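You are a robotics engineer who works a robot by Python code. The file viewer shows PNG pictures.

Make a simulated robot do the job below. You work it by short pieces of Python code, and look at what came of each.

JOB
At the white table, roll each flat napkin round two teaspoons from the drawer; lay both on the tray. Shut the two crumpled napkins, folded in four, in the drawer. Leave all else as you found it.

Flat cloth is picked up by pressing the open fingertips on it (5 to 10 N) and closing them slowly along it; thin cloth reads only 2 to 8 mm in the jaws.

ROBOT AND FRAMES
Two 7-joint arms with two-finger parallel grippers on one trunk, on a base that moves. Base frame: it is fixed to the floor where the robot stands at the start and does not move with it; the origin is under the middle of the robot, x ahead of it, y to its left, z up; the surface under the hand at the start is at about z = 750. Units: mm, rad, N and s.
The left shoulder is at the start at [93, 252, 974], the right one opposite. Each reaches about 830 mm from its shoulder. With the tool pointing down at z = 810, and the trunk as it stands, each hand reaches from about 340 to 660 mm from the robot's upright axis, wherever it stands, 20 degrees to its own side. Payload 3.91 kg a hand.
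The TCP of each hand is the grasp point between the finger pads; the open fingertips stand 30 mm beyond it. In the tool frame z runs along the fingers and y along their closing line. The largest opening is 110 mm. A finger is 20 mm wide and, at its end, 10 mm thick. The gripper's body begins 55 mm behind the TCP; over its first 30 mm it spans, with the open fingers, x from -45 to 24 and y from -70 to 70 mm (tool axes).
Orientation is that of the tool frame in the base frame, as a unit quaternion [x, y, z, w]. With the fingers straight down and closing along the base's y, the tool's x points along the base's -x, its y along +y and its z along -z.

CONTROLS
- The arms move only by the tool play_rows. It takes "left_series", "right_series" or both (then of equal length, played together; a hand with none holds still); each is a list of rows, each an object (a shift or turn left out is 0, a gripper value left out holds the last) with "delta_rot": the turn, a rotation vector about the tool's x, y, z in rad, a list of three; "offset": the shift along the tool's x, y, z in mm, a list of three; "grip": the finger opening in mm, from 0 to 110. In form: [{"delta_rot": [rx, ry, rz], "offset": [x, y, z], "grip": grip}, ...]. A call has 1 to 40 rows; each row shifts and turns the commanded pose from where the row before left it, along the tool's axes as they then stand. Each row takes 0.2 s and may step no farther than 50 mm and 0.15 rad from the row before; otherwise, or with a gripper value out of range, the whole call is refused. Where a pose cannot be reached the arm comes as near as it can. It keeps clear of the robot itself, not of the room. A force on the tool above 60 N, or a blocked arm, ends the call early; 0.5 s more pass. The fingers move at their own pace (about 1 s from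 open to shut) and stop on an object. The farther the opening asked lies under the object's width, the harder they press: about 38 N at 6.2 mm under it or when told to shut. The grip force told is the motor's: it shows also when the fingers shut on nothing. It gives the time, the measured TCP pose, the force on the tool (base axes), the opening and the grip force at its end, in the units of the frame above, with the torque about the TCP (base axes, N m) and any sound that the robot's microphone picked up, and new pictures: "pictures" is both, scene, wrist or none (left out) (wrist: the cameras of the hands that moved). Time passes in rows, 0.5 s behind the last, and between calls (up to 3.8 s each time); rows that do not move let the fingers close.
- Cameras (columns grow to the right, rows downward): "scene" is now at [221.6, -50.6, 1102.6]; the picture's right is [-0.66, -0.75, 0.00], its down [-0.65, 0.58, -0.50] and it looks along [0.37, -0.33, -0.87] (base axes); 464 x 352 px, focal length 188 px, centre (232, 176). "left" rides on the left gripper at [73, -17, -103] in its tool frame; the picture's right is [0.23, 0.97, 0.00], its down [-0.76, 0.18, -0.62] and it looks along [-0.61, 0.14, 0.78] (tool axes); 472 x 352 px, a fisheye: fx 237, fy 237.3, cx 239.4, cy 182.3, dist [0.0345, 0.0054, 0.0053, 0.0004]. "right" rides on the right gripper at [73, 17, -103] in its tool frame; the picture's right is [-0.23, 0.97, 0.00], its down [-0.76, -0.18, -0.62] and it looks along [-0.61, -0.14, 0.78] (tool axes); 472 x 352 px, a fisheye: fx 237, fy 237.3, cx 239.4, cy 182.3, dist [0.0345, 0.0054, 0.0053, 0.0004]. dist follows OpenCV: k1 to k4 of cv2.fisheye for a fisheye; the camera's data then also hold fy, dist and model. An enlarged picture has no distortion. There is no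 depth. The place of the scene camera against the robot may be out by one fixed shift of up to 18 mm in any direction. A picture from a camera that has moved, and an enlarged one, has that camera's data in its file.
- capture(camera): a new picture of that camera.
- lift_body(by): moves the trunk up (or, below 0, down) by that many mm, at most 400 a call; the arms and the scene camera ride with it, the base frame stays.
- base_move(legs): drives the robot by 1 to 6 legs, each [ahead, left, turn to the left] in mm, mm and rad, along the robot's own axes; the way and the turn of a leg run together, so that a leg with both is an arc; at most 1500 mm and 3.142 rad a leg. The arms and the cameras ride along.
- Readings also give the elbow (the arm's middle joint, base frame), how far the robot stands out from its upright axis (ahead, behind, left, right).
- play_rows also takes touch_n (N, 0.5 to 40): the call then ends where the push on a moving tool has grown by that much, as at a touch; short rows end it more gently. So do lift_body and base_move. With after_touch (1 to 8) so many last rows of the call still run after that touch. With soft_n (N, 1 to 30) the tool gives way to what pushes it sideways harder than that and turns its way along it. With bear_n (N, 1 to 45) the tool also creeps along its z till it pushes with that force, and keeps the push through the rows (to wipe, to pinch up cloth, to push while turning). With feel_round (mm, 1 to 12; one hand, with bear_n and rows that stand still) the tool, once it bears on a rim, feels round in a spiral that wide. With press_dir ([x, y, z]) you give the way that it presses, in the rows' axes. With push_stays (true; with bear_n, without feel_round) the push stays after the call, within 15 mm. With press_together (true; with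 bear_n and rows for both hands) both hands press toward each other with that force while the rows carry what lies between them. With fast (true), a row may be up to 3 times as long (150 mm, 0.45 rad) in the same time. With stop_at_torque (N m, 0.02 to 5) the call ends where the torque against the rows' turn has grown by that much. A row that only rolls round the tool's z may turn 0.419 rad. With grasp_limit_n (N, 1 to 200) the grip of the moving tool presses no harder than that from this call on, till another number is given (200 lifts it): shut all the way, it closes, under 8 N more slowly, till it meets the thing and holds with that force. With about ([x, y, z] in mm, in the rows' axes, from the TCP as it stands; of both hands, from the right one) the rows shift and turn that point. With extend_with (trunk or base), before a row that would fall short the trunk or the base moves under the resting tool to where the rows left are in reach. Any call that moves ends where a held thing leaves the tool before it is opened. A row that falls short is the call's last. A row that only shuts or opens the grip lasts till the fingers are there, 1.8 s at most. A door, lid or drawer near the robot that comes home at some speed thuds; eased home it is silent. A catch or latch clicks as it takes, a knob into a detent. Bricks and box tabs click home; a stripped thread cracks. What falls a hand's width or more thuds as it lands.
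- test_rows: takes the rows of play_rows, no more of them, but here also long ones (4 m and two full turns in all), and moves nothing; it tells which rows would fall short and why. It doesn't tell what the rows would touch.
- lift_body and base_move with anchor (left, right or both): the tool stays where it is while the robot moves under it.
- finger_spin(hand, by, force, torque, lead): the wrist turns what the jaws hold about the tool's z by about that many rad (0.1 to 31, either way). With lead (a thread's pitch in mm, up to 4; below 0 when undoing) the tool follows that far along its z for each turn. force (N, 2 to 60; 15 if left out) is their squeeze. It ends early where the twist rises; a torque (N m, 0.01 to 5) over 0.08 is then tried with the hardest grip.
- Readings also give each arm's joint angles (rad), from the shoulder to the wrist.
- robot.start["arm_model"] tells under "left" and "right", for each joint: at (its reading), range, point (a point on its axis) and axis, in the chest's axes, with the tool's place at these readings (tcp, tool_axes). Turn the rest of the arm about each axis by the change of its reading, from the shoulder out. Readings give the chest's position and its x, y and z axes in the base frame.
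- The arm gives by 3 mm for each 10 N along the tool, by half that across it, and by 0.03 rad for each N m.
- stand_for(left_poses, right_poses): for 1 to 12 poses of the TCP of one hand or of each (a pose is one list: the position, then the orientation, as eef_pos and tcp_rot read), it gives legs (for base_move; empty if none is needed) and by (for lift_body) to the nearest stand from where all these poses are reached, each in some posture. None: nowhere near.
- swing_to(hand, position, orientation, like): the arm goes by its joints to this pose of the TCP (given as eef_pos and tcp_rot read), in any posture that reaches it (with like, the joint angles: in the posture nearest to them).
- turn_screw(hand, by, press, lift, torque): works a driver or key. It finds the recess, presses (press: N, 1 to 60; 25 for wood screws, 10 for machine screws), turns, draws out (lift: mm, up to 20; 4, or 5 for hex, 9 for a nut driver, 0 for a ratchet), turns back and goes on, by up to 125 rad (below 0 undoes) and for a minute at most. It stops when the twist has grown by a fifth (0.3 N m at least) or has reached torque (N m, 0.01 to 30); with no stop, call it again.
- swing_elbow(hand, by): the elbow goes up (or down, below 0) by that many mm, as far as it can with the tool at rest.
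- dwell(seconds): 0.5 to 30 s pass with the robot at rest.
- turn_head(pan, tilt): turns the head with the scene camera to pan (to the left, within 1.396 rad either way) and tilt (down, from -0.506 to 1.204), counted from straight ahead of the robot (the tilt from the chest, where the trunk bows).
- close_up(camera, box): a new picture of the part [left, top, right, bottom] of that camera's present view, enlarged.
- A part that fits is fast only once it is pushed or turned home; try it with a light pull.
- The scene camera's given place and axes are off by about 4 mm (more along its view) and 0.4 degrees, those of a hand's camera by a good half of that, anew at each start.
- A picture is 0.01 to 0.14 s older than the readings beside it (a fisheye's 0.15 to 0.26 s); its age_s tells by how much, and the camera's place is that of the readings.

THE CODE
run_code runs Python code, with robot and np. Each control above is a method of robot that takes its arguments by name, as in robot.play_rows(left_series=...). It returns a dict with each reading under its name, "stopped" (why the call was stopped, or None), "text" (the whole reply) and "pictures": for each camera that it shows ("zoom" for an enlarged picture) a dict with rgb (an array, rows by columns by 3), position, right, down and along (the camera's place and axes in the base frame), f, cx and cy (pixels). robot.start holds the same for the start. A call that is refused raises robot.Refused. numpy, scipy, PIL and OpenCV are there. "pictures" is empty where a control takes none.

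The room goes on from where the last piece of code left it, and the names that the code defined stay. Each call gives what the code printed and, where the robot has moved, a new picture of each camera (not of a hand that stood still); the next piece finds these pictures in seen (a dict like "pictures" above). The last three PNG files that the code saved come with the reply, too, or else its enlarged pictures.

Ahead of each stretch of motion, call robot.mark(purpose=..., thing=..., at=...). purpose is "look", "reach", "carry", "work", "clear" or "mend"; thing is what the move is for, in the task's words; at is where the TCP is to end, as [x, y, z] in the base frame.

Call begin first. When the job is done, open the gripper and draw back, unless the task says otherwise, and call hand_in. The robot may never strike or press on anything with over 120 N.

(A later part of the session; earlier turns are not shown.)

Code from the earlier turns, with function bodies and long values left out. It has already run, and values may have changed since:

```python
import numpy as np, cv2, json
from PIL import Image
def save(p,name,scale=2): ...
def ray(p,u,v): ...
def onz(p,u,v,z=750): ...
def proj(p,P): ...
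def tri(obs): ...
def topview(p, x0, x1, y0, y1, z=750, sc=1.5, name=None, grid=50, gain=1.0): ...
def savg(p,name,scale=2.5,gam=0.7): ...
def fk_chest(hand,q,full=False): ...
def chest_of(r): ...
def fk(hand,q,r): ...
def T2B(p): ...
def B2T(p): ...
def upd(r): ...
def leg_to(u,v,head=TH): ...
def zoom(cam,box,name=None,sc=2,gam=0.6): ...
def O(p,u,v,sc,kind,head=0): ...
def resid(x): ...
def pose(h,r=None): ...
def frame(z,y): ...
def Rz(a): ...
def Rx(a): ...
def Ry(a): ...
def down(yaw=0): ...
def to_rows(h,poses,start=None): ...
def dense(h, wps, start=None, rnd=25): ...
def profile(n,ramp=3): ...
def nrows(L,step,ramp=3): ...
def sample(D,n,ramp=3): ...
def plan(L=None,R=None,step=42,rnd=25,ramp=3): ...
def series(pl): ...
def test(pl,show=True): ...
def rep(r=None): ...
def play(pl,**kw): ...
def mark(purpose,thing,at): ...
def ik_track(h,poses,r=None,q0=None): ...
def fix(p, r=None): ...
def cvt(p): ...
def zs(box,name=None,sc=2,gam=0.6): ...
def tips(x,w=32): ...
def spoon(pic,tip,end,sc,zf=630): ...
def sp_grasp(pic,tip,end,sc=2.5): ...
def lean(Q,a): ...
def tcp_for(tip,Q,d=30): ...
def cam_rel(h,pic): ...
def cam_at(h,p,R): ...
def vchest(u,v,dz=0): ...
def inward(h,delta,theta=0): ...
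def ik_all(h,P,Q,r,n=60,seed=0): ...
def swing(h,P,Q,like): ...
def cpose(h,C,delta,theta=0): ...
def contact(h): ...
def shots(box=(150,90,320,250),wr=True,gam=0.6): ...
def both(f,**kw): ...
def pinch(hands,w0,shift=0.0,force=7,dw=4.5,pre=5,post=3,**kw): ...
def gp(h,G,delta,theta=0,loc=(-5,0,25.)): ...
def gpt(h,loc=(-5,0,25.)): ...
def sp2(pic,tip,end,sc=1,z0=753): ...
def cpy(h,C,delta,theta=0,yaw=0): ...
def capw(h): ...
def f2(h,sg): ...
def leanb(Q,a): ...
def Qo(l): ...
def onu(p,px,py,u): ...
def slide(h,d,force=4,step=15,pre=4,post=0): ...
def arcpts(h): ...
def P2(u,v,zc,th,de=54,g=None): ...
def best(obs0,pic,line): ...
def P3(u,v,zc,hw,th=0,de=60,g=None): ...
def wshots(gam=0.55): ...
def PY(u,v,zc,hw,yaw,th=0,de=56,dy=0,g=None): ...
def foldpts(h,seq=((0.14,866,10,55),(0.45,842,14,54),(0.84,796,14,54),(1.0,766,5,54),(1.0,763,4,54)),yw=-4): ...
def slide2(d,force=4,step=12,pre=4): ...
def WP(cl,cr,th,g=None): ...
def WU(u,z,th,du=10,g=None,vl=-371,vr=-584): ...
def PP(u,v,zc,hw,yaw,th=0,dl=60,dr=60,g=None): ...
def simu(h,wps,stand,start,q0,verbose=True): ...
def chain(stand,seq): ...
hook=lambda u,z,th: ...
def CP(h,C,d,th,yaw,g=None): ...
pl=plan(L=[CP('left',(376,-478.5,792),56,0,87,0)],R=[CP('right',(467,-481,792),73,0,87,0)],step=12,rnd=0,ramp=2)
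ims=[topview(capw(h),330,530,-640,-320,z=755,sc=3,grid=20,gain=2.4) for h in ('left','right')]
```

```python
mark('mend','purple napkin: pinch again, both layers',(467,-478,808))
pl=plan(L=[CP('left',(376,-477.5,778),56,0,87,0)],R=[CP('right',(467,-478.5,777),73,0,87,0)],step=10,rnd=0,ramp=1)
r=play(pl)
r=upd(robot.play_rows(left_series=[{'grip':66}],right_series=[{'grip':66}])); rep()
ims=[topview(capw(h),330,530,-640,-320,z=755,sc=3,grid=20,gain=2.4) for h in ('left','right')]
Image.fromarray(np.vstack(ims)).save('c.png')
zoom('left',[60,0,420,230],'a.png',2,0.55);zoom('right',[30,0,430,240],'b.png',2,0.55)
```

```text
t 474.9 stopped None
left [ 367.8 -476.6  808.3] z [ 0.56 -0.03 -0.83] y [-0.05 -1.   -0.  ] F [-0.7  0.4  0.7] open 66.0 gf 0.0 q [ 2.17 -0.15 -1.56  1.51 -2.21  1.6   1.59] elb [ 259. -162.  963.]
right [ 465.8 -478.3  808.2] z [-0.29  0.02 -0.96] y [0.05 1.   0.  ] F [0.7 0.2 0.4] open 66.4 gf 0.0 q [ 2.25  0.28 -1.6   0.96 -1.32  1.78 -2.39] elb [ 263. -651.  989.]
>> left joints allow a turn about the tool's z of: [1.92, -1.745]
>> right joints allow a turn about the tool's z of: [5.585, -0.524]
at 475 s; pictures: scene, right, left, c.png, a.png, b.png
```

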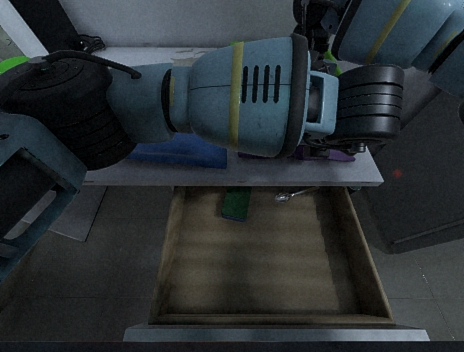

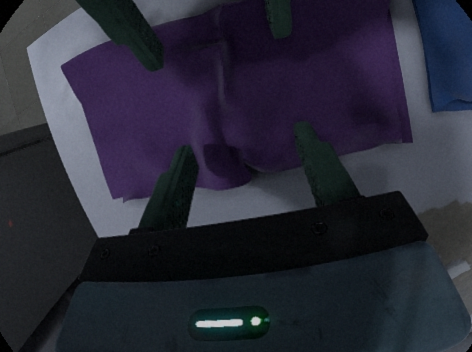

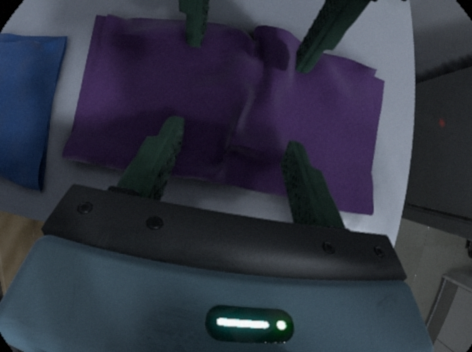

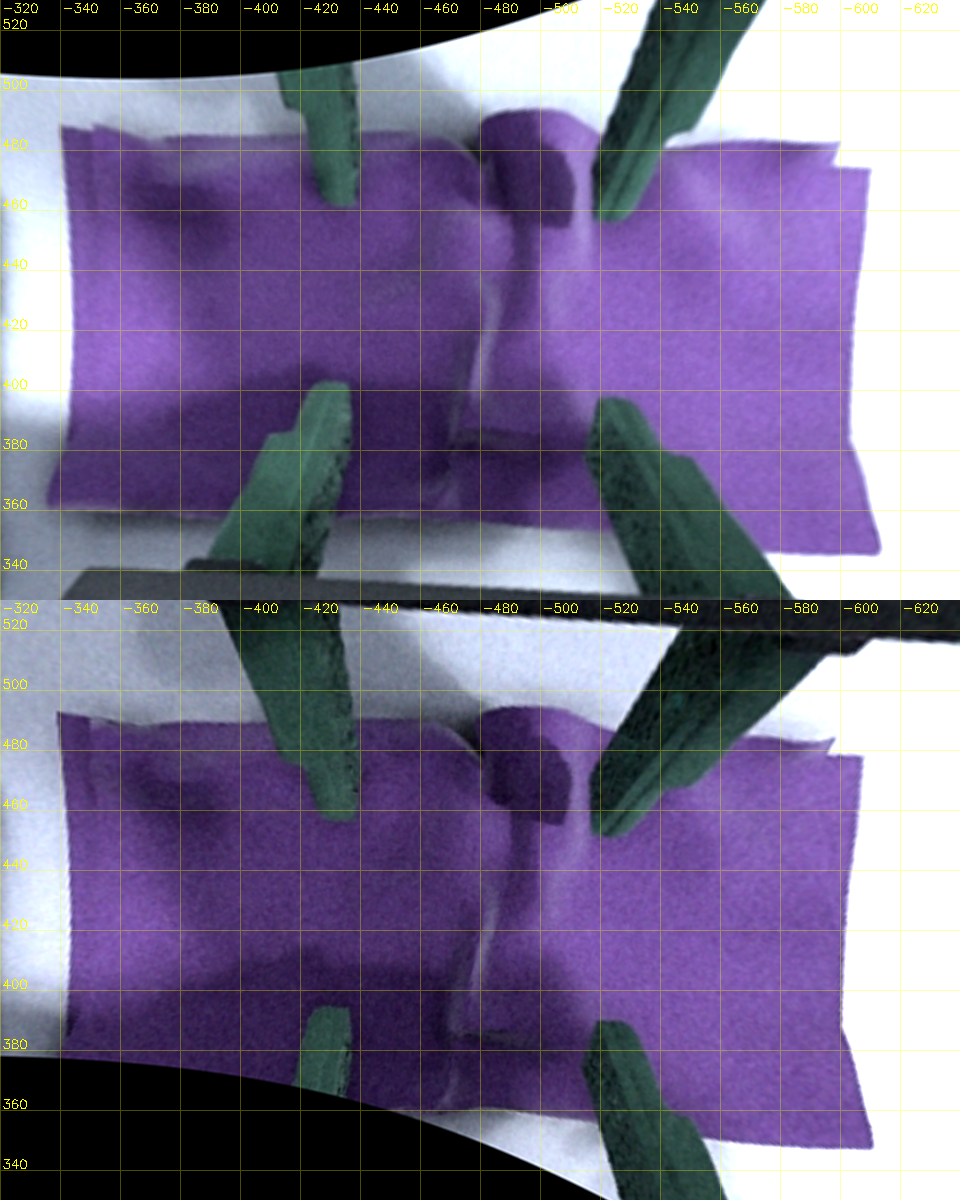

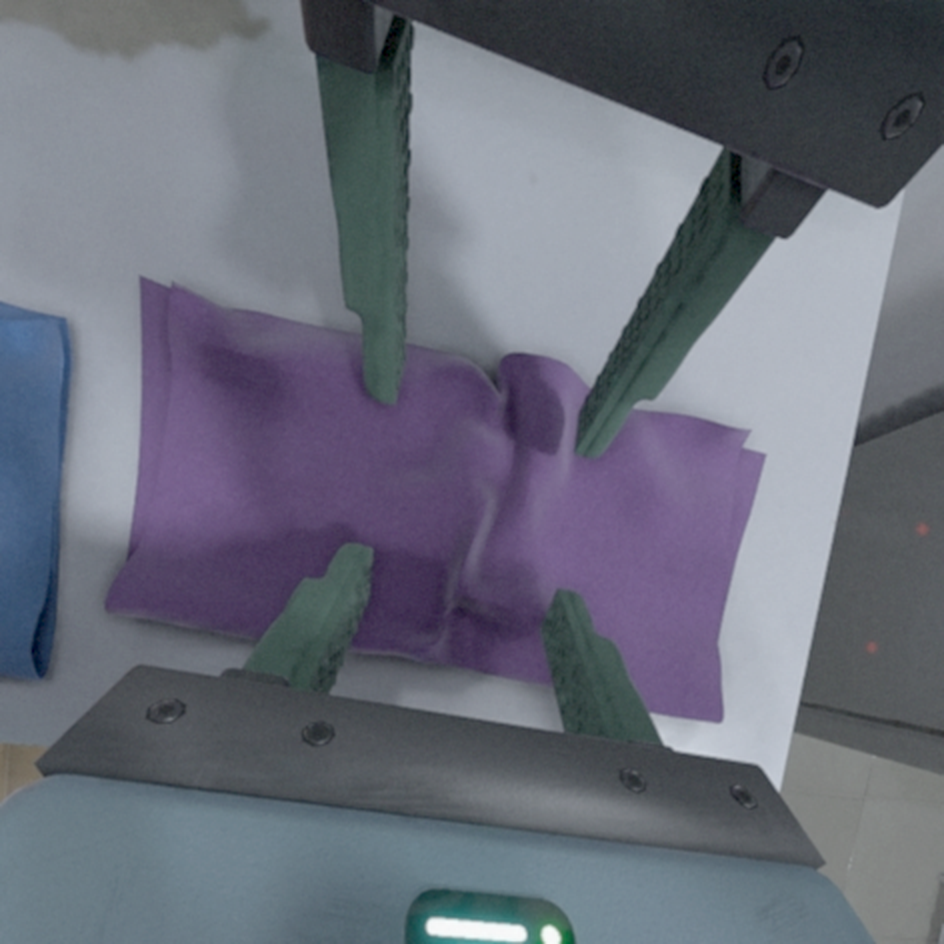

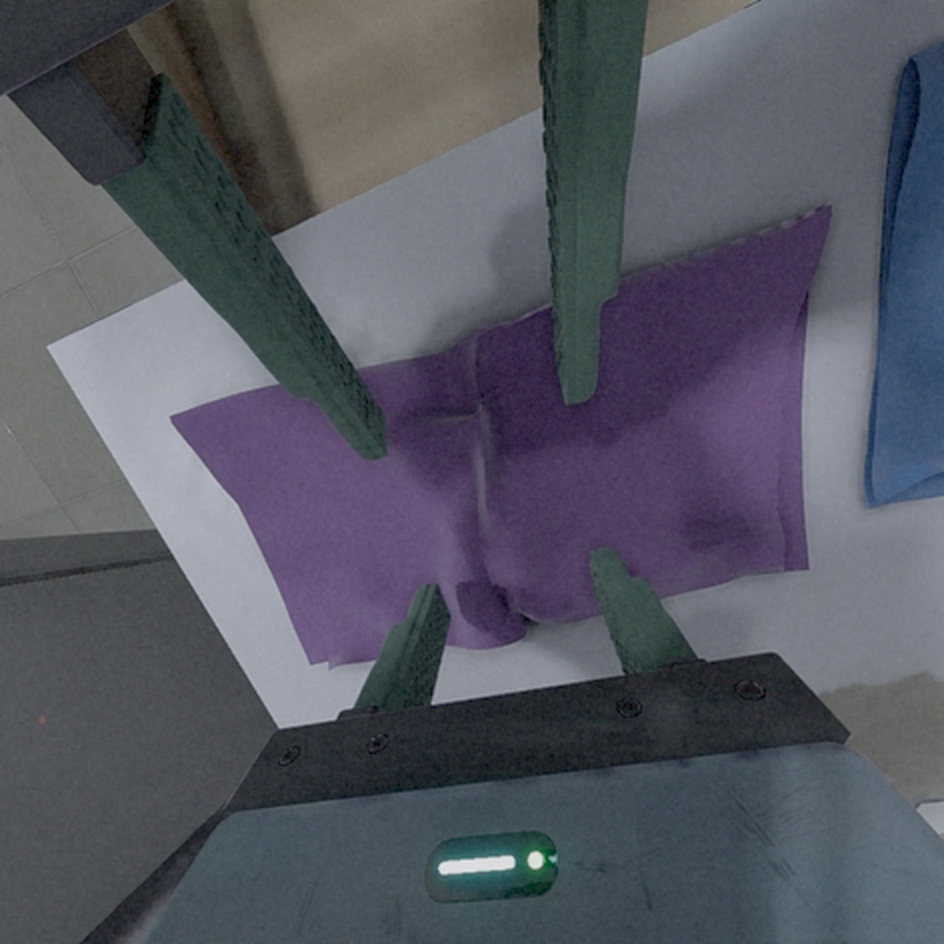

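```python
pl=plan(L=[CP('left',(373,-473.5,757.5),56,0,88,76)],R=[CP('right',(460,-475,758.5),73,0,88,76)],step=8,rnd=0,ramp=1)
t=test(pl)
mark('mend','purple napkin: pinch again, both layers',(460,-475,786))
r=play(pl); rep()
r=pinch(('left','right'),76,shift=0.0,force=7,dw=6,pre=4,post=2); rep()
print(contact('left'),contact('right'))
ims=[topview(capw(h),330,530,-640,-320,z=755,sc=3,grid=20,gain=2.4) for h in ('left','right')]
Image.fromarray(np.vstack(ims)).save('c.png')
zoom('left',[120,0,360,230],'a.png',1.5,0.55);zoom('right',[120,0,360,230],'b.png',1.5,0.55)
```

```text
every row is in reach
t 476.1 stopped None
left [ 363.8 -473.2  787.9] z [ 0.56 -0.02 -0.83] y [-0.04 -1.    0.  ] F [-0.7  0.3  0.5] open 76.0 gf 0.0 q [ 2.13 -0.14 -1.59  1.53 -2.24  1.6   1.63] elb [ 259. -161.  952.]
right [ 459.  -475.4  790.3] z [-0.29  0.01 -0.96] y [ 0.04  1.   -0.  ] F [1.1 0.2 0.4] open 76.4 gf 0.0 q [ 2.22  0.29 -1.61  1.01 -1.34  1.76 -2.38] elb [ 263. -655.  980.]
>> left joints allow a turn about the tool's z of: [1.92, -1.745]
>> right joints allow a turn about the tool's z of: [5.585, -0.524]
t 492.8 stopped None
left [ 366.1 -474.   784.1] z [ 0.56 -0.02 -0.83] y [-0.03 -1.   -0.  ] F [-0.2  0.7  5.4] open 3.2 gf 16.4 q [ 2.12 -0.15 -1.6   1.51 -2.25  1.59  1.63] elb [ 258. -162.  949.]
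right [ 459.6 -475.2  786.3] z [-0.29  0.01 -0.96] y [0.04 1.   0.  ] F [ 0.1 -0.6  7.2] open 2.8 gf 16.4 q [ 2.21  0.29 -1.61  0.99 -1.35  1.76 -2.38] elb [ 262. -653.  977.]
>> left joints allow a turn about the tool's z of: [1.92, -1.745]
>> right joints allow a turn about the tool's z of: [5.585, -0.524]
[ 374.54282526 -474.21358573  753.63846446] [ 460.31608417 -475.12063024  754.685404  ]
at 493 s; pictures: scene, right, left, c.png, a.png, b.png
```

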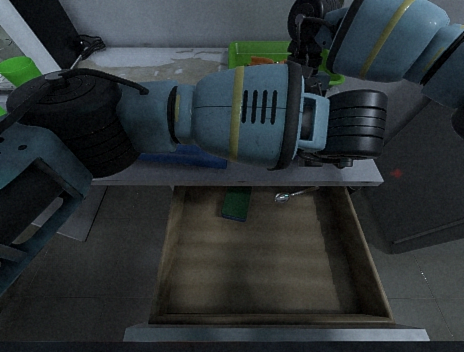

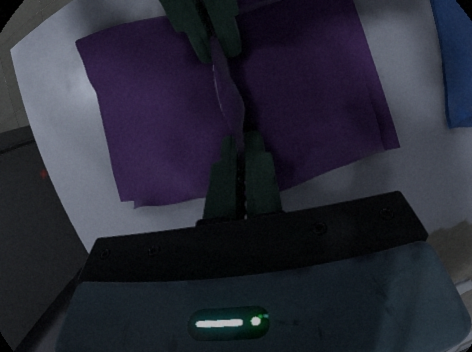

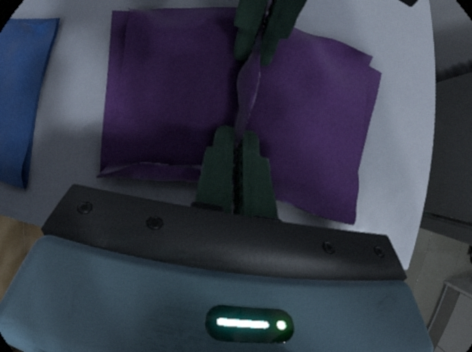

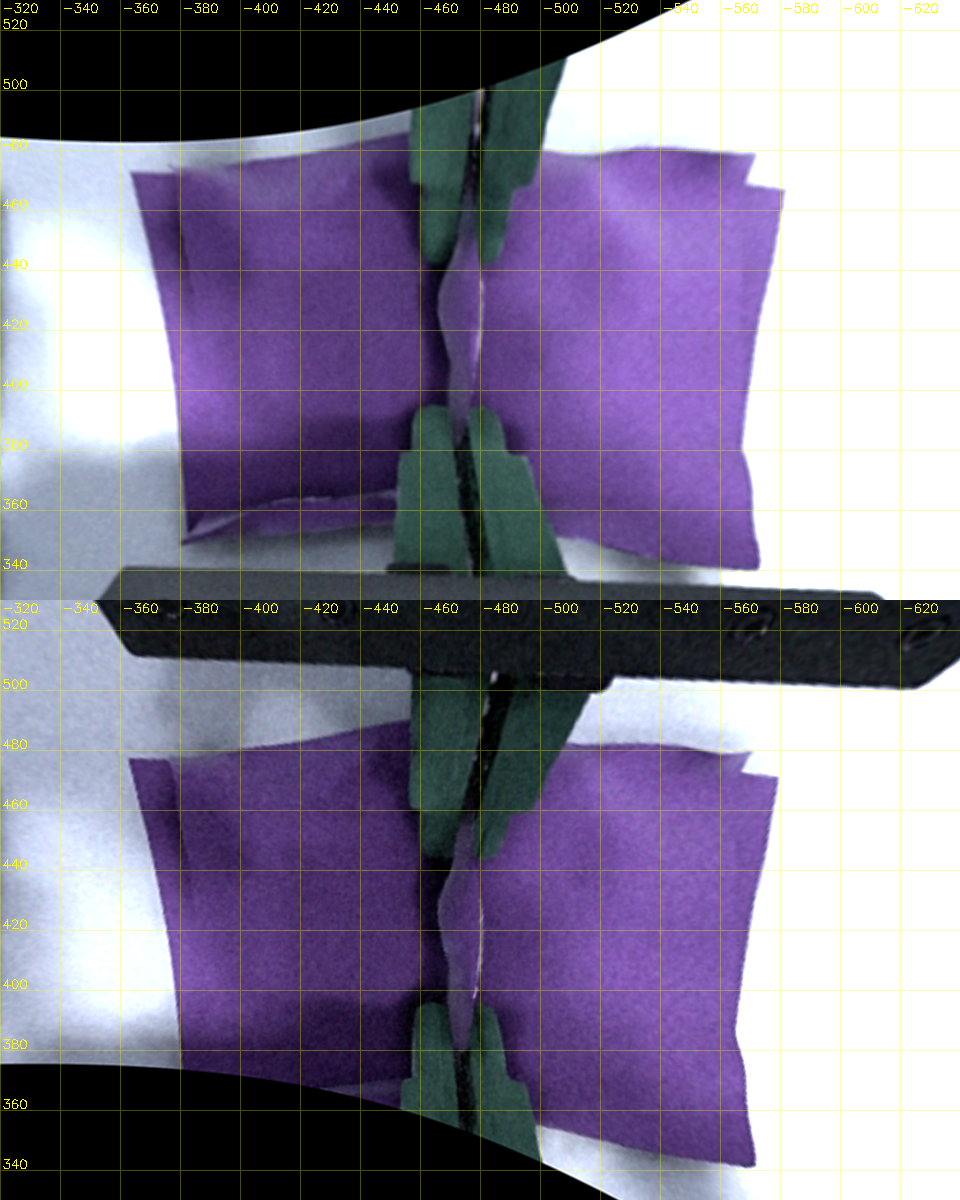

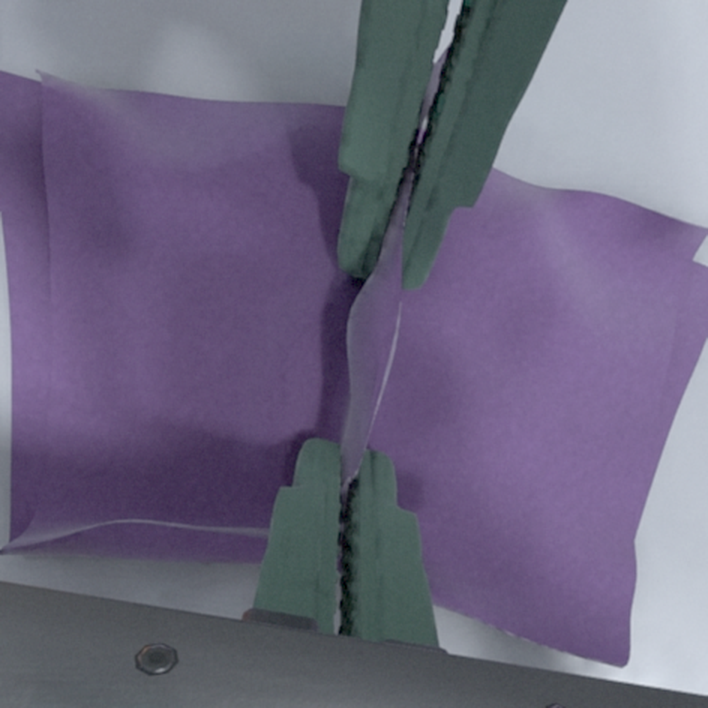

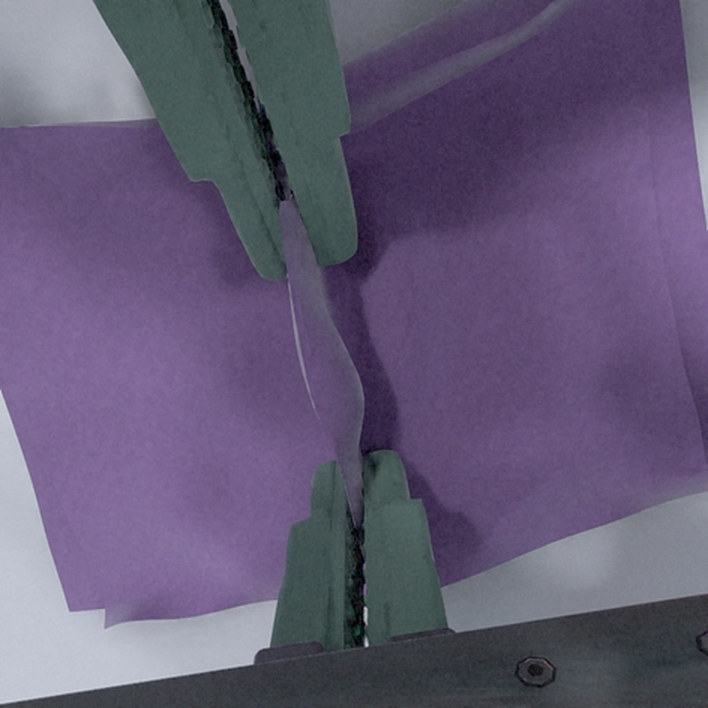

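```python
HW=43.2
W=[PP(414,-474.5,830,HW,89,0,56,73,0),PP(396,-474.5,886,HW,84,0,56,73,0),PP(325,-473,888,HW,42,3,56,73,0),PP(268,-472,872,HW,4,5,56,73,0),PP(262,-472,790,HW,0,3,56,73,0)]
pl=both(lambda h,sg:[w(h,sg) for w in W],step=24,rnd=25,ramp=3)
t=test(pl); print(len(pl['left']))
if 'every row' in t['text'] and 'short' not in t['text']:
    mark('carry','purple napkin: folded in four, to the drawer',(262,-515,821))
    r=play(pl); rep()
    a=zs([200,130,400,300],'a.png',2.2,0.5)
    zoom('left',[120,0,360,230],'b.png',1.3,0.5);zoom('right',[120,0,360,230],'c.png',1.3,0.5)
```

```text
every row is in reach
32
t 499.6 stopped None
left [ 263.8 -420.8  816.5] z [-0.05 -0.57 -0.82] y [-1.    0.    0.06] F [-0.2 -1.8 -0.3] open 3.2 gf 16.4 q [ 1.94  0.29 -1.31  1.95 -1.71  1.23  0.04] elb [252. -15. 899.]
right [ 263.4 -514.1  817.9] z [-0.05  0.3  -0.95] y [ 1.    0.   -0.05] F [0.5 3.2 0.1] open 2.8 gf 15.7 q [ 2.51  0.97 -1.85  2.22 -1.29  1.19 -0.39] elb [ 140. -847. 1033.]
>> left joints allow a turn about the tool's z of: [2.967, -2.967]
>> right joints allow a turn about the tool's z of: [3.491, -2.618]
at 500 s; pictures: scene, right, left, a.png, b.png, c.png
```

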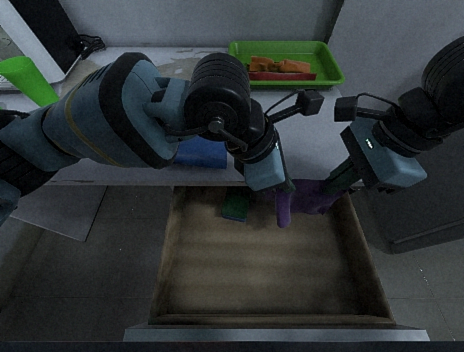

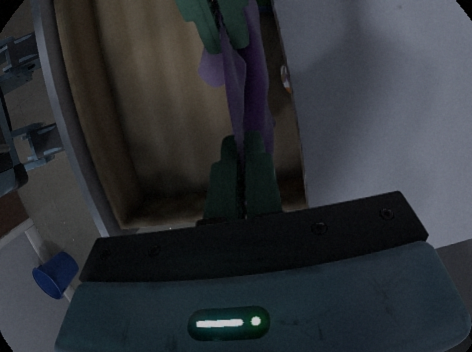

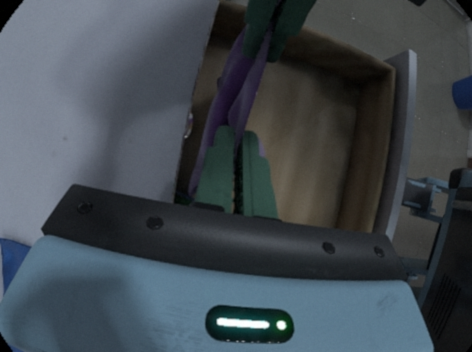

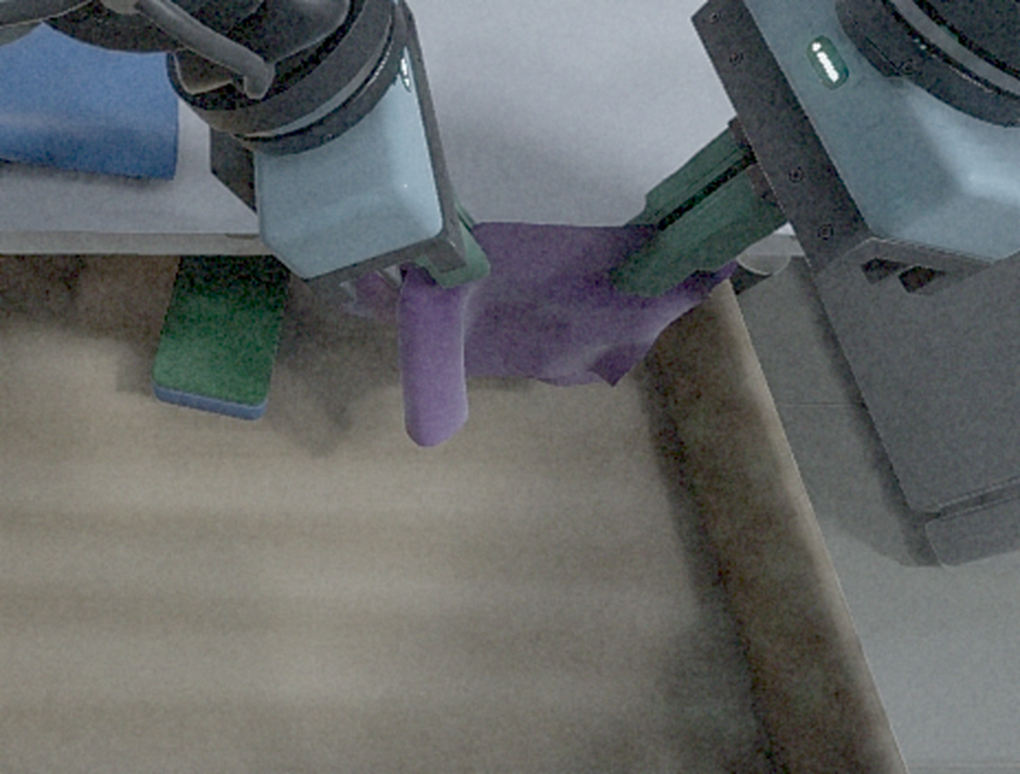

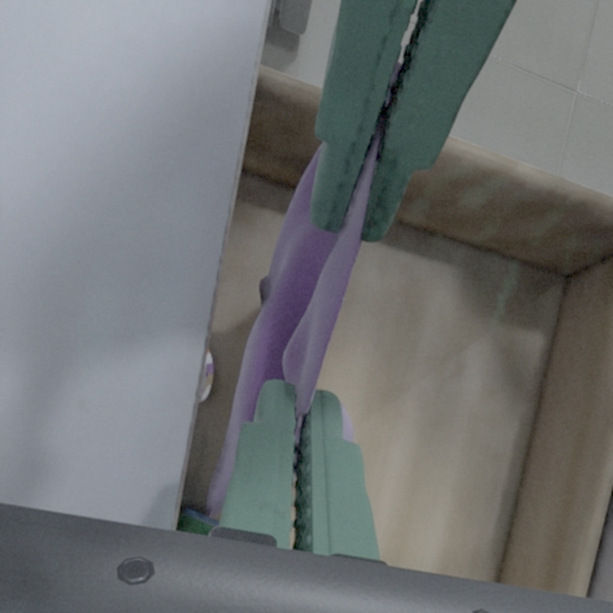

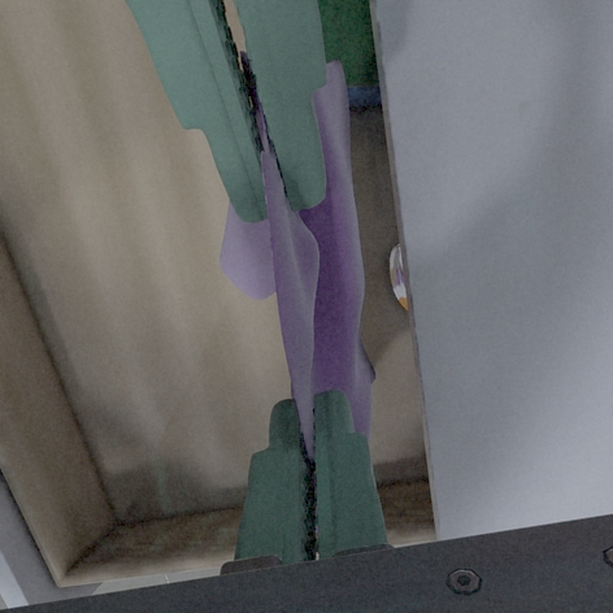

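```python
A=zs([250,160,350,240],'a.png',2.2,0.4); Rz_=cvt(zoom('right',[170,0,310,180],'c.png',1.8,0.45)); Lz_=cvt(zoom('left',[170,30,310,210],'b.png',1.8,0.45))
print(np.asarray(A['rgb']).shape,np.asarray(Rz_['rgb']).shape,A['position'],Rz_['position'],Lz_['position'])
```

```text
(352, 464, 3) (472, 472, 3) [  95.90757749 -329.82630745 1098.22632645] [ 287.00020569 -474.9859492   937.        ] [ 289.23753    -423.60040279  941.3       ]
at 500 s; pictures: a.png, c.png, b.png
```

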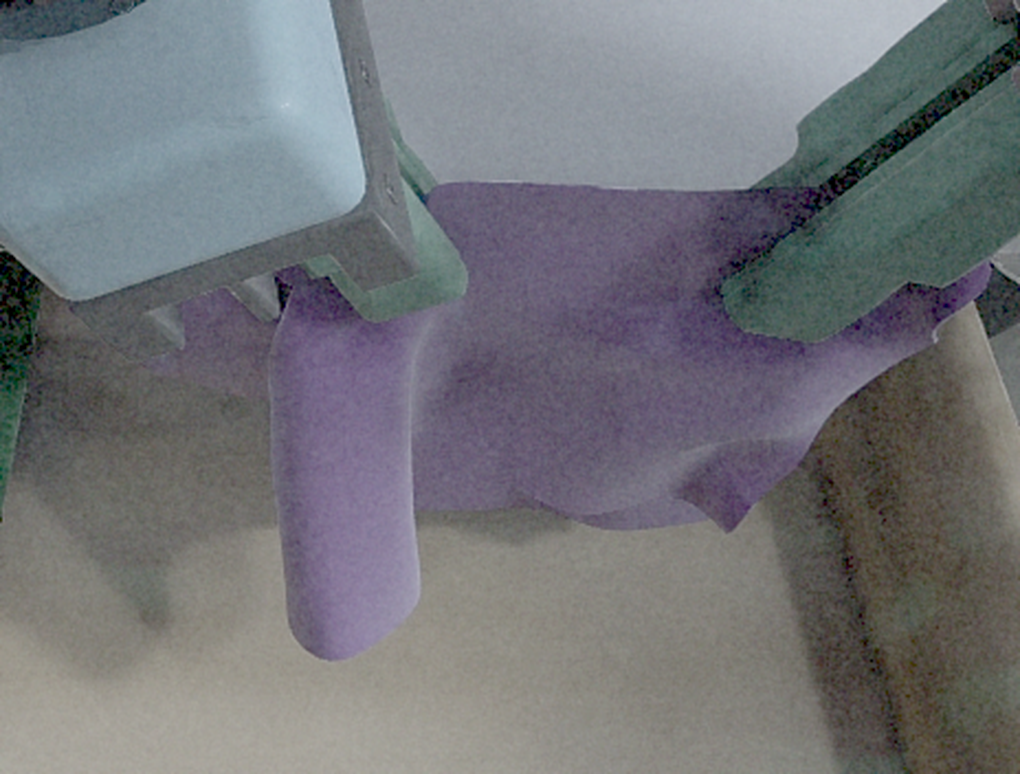

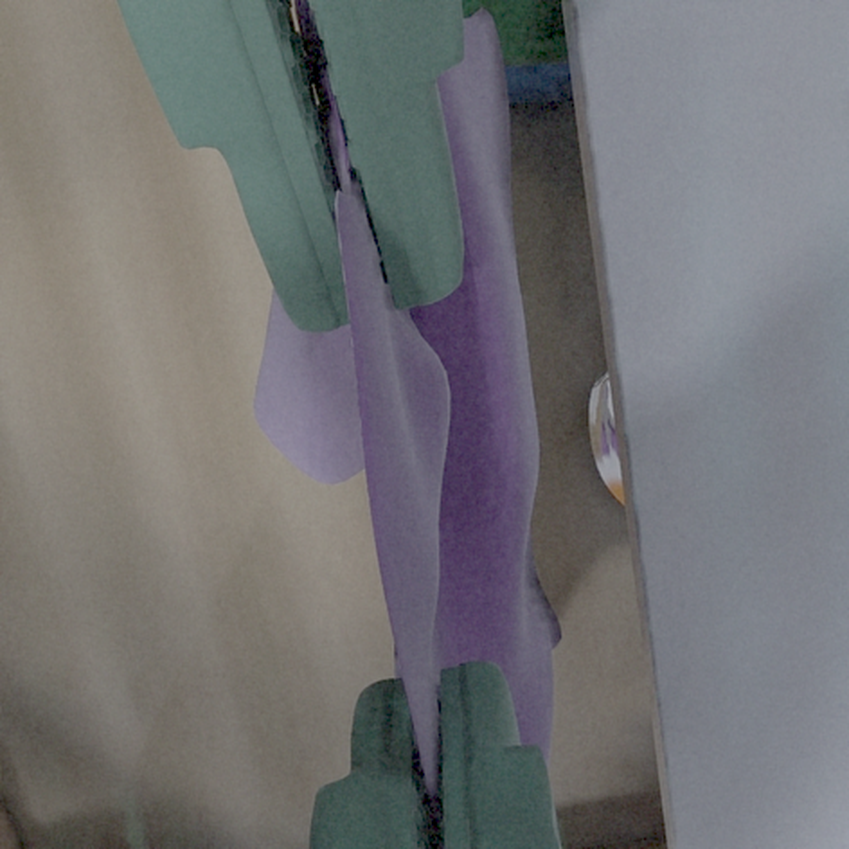

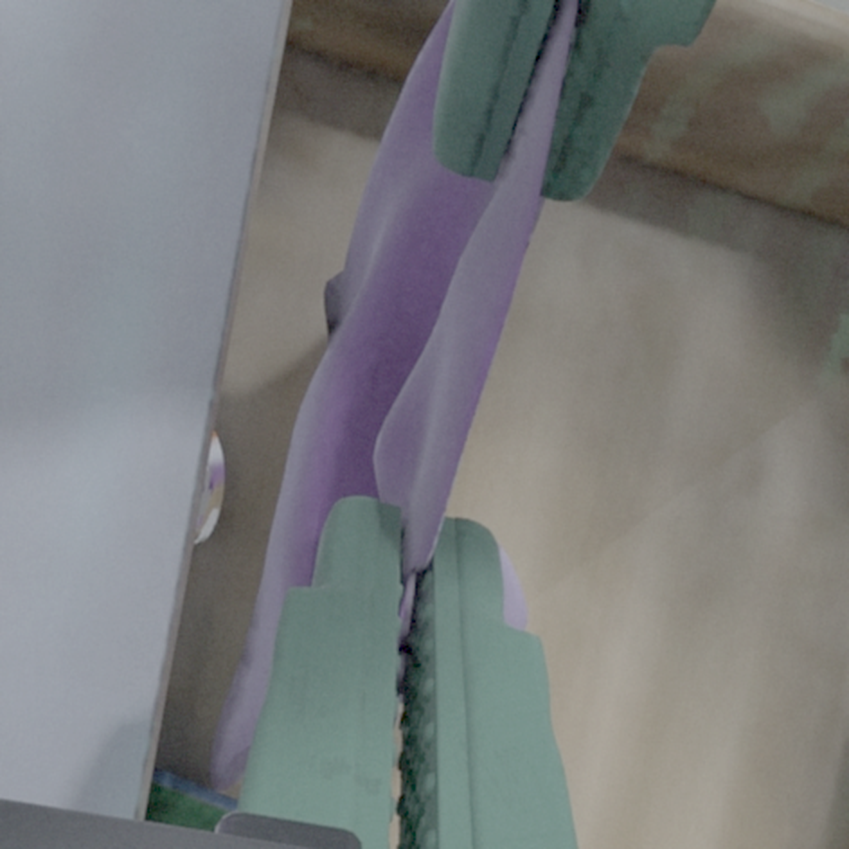

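```python
s1,s2=2.2,1.8
print('tube tip',tri([(A,330/s1,659/s1),(Rz_,256/s2,412/s2)]))
print('tube right',tri([(A,419/s1,590/s1),(Rz_,335/s2,483/s2)]))
print('far leaf crease corner',tri([(A,150/s1,365/s1),(Rz_,482/s2,12/s2),(Lz_,225/s2,785/s2)]))
print('far leaf hem corner',tri([(Rz_,559/s2,640/s2),(Lz_,327/s2,285/s2)]))
for nm,px in [('near hem corner',(728,530)),('near bottom',(470,510)),('near bottom2',(630,528)),('right top',(988,270)),('right',(936,340))]:
    print(nm,[np.round(onu(A,px[0]/s1,px[1]/s1,u),0) for u in (245,260,275)])
print(contact('left'),contact('right'))
```

```text
tube tip (array([ 221.03308167, -439.34959734,  689.99616525]), [np.float64(1.4655513133918125), np.float64(1.465551313391733)])
tube right (array([ 236.82048952, -460.87069062,  692.05556087]), [np.float64(0.6439347956936603), np.float64(0.6439347956936242)])
far leaf crease corner (array([ 285.82382303, -393.19128909,  721.78378116]), [np.float64(7.6095186686039655), np.float64(5.870453553617985), np.float64(2.7535090878444195)])
far leaf hem corner (array([ 284.26292503, -511.30301287,  696.99346284]), [np.float64(1.9803379141216357), np.float64(1.9803379141216337)])
near hem corner [array([ 245., -527.,  709.]), array([ 260., -546.,  670.]), array([ 275., -566.,  631.])]
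near bottom [array([ 245., -465.,  721.]), array([ 260., -479.,  683.]), array([ 275., -492.,  645.])]
near bottom2 [array([ 245., -504.,  710.]), array([ 260., -522.,  671.]), array([ 275., -539.,  632.])]
right top [array([ 245., -522.,  829.]), array([ 260., -541.,  802.]), array([ 275., -560.,  775.])]
right [array([ 245., -526.,  803.]), array([ 260., -546.,  773.]), array([ 275., -566.,  743.])]
[ 261.94080848 -429.52224586  786.15277882] [ 261.73071894 -514.79873278  786.32789206]
at 500 s; pictures: none, as the robot has not moved
```

```python
W=[PP(180,-472,765,HW,0,22,56,73,0),PP(108,-472,742,HW,0,35,56,73,0),PP(140,-472,716,HW,0,26,56,73,0),PP(185,-472,680,HW,0,10,56,73,0)]
pl=both(lambda h,sg:[w(h,sg) for w in W],step=16,rnd=8,ramp=3)
t=test(pl); print(len(pl['left']))
if 'every row' in t['text'] and 'short' not in t['text']:
    mark('carry','purple napkin: lay it in the drawer',(190,-515,711))
    r=play(pl); rep()
    a=zs([220,190,420,340],'a.png',2.2,0.5)
    zoom('left',[120,0,400,230],'b.png',1.3,0.5);zoom('right',[80,0,360,230],'c.png',1.3,0.5)
```

```text
every row is in reach
24
t 505.2 stopped None
left [ 191.1 -420.6  710.6] z [-0.14 -0.56 -0.82] y [-0.99  0.    0.17] F [-0.7 -4.2  0. ] open 3.2 gf 15.0 q [ 1.74  0.32 -1.47  2.06 -1.92  1.12  0.15] elb [226.  -9. 831.]
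right [ 190.8 -514.9  711.4] z [-0.17  0.29 -0.94] y [ 0.98  0.   -0.18] F [0.7 5.9 0.2] open 2.8 gf 15.3 q [ 2.31  1.   -2.01  2.36 -1.53  1.03 -0.27] elb [ 139. -852.  985.]
>> left joints allow a turn about the tool's z of: [3.316, -3.491]
>> right joints allow a turn about the tool's z of: [3.142, -2.618]
at 505 s; pictures: scene, right, left, a.png, b.png, c.png
```

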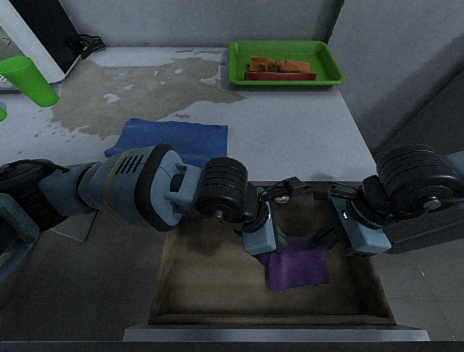

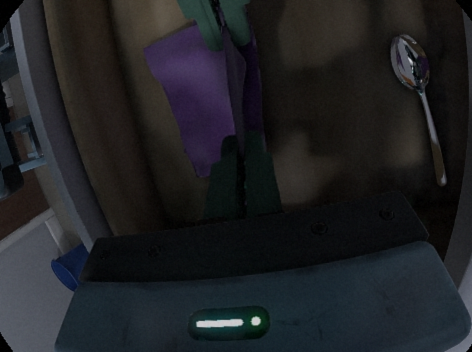

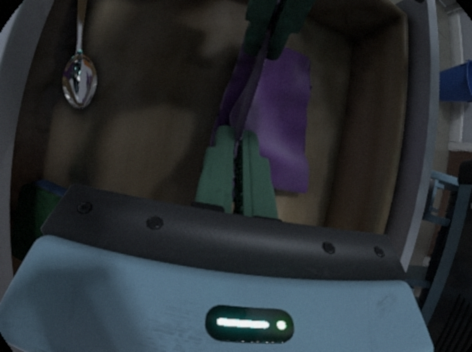

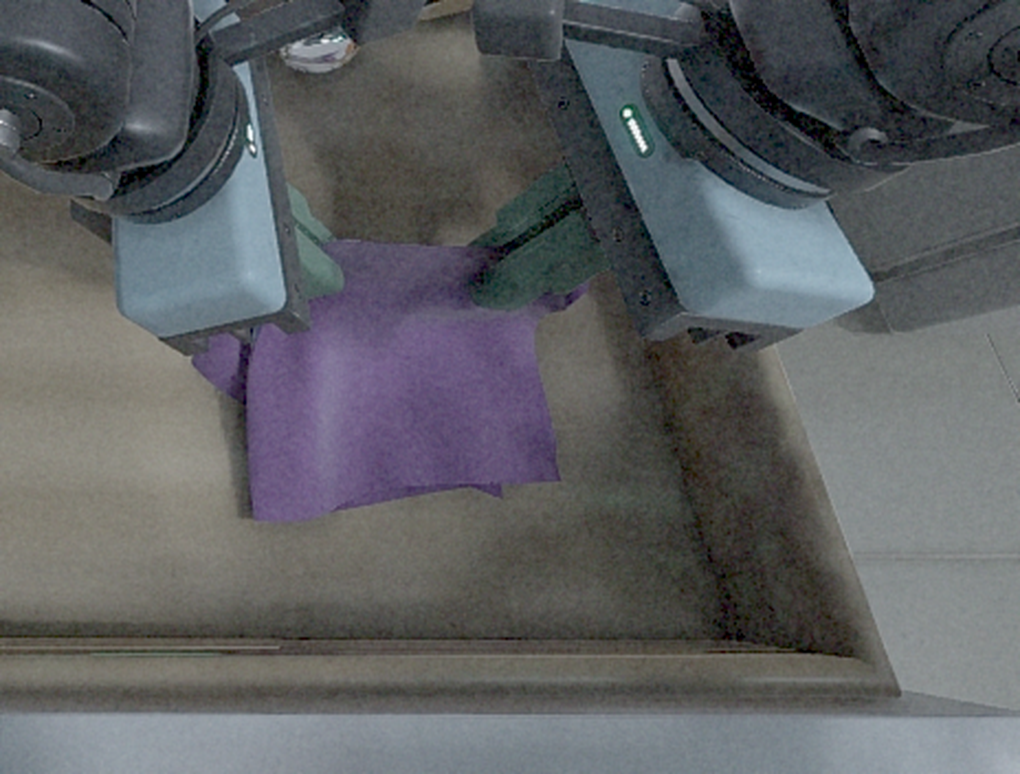

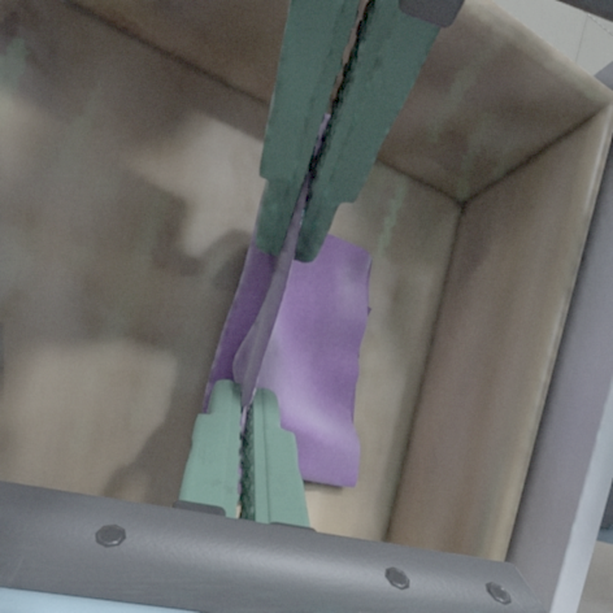

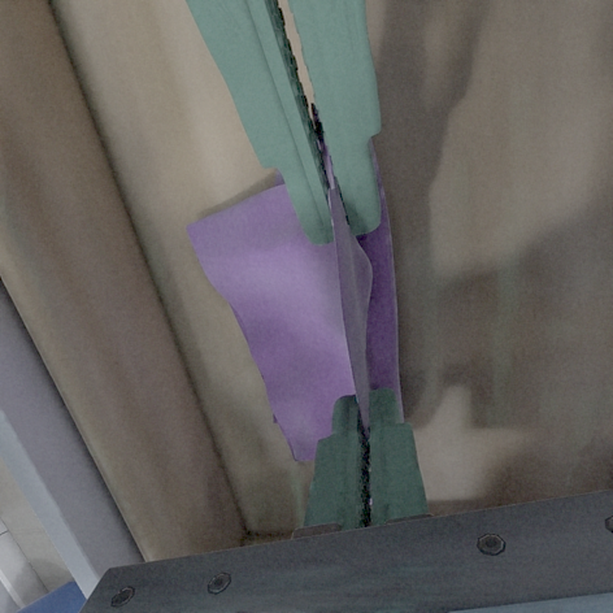

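```python
HW=41.8
W=[PP(215,-472,655,HW,0,0,56,73,0),PP(240,-472,641,HW,0,-9,56,73,0)]
pl=both(lambda h,sg:[w(h,sg) for w in W],step=12,rnd=8,ramp=2)
t=test(pl); print(len(pl['left']))
if 'every row' in t['text'] and 'short' not in t['text']:
    mark('carry','purple napkin: lay it in the drawer',(235,-514,672))
    r=play(pl); rep()
    a=zs([220,180,420,330],'a.png',2.2,0.5)
    zoom('left',[120,0,400,230],'b.png',1.3,0.5);zoom('right',[80,0,360,230],'c.png',1.3,0.5)
```

```text
every row is in reach
12
t 508.0 stopped None
left [ 235.2 -420.9  672. ] z [ 0.14 -0.56 -0.82] y [-0.99 -0.   -0.16] F [-1.2 -2.8  3. ] open 3.2 gf 16.8 q [ 1.72  0.32 -1.58  2.03 -2.3   1.06  0.13] elb [220.  -7. 824.]
right [ 234.5 -514.2  672.3] z [ 0.16  0.3  -0.94] y [ 0.99 -0.    0.16] F [0.1 3.1 1.2] open 2.8 gf 15.6 q [ 2.2   0.99 -2.05  2.36 -2.09  0.92 -0.08] elb [ 140. -851.  963.]
>> left joints allow a turn about the tool's z of: [4.538, -3.84]
>> right joints allow a turn about the tool's z of: [3.316, -3.142]
at 508 s; pictures: scene, right, left, a.png, b.png, c.png
```

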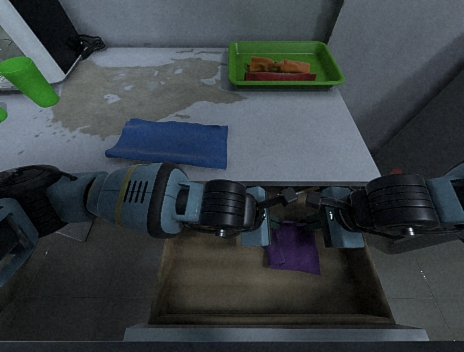

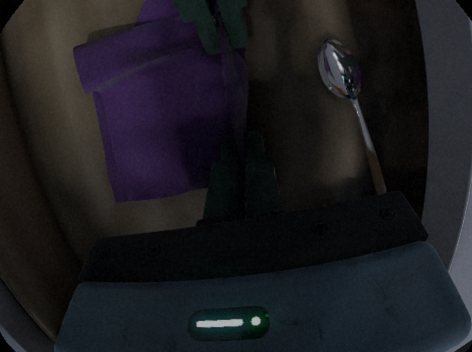

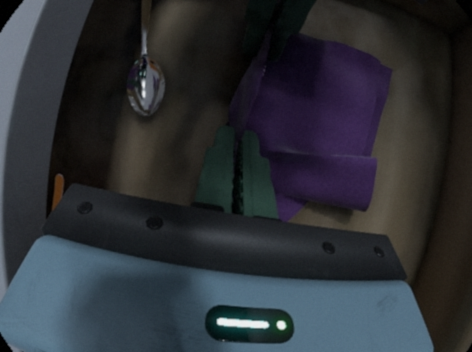

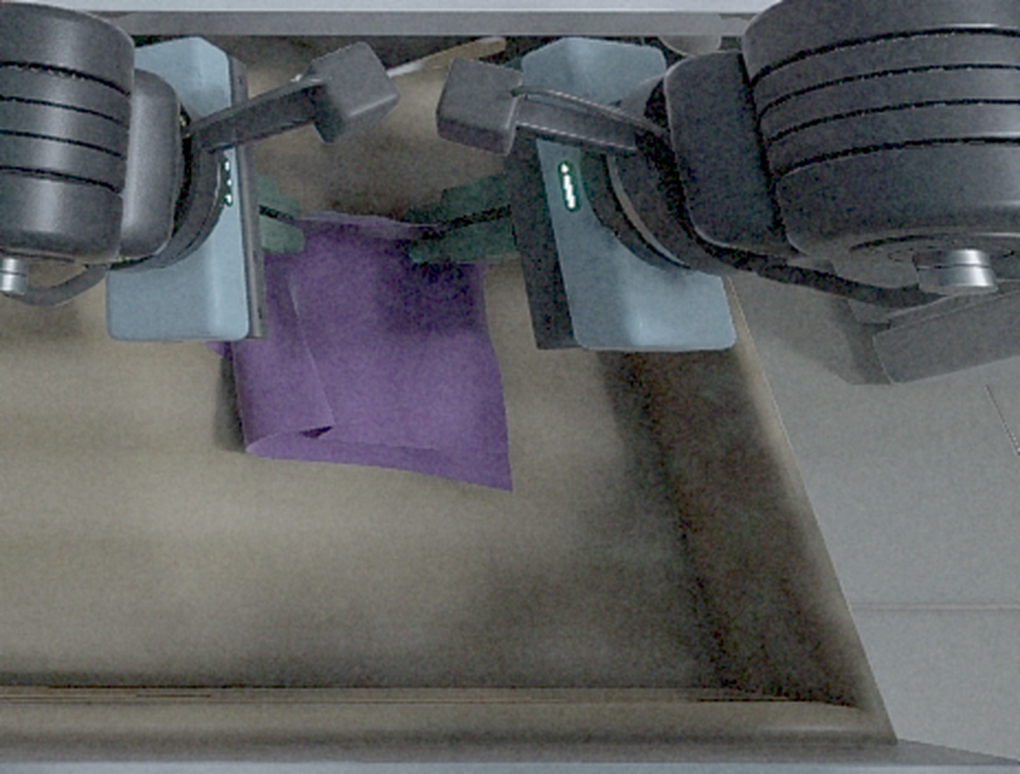

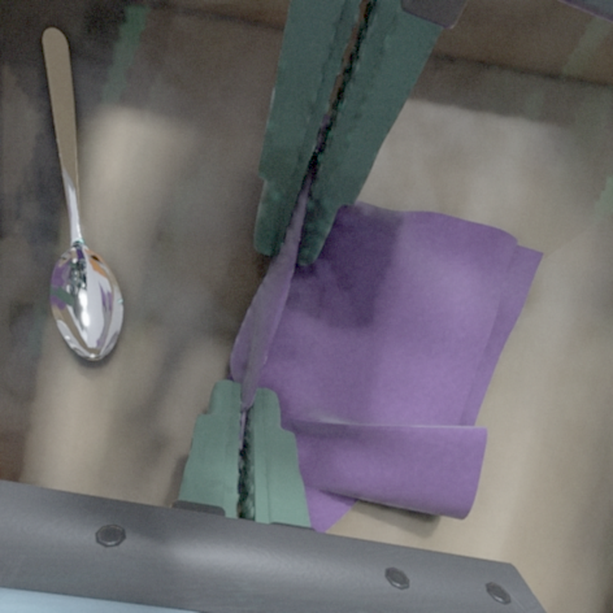

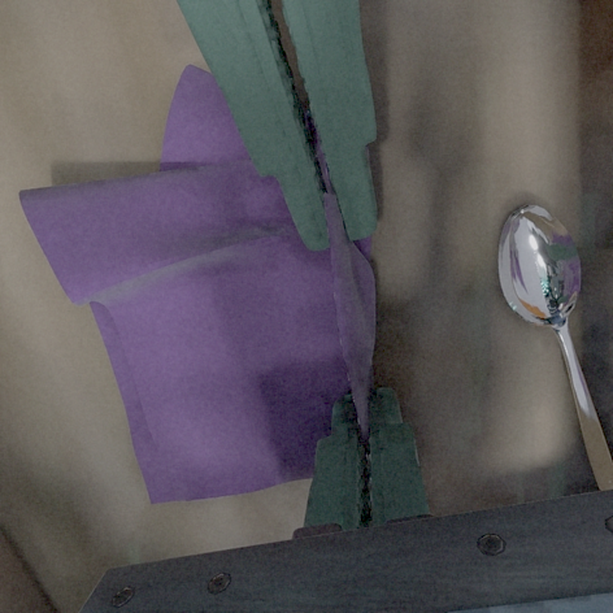

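```python
ims=[topview(cvt(zoom(h,bx)),110,270,-570,-360,z=634,sc=4,grid=20,gain=3.0) for h,bx in (('left',[170,0,430,240]),('right',[50,0,310,240]))]
Image.fromarray(np.vstack(ims)).save('a.png')
A=zs([250,210,340,285],'b.png',2.2,0.45)
topview(A,110,270,-570,-360,z=634,sc=4,grid=20,gain=3.0,name='c.png')
```

```text
at 508 s; pictures: a.png, b.png, c.png
```

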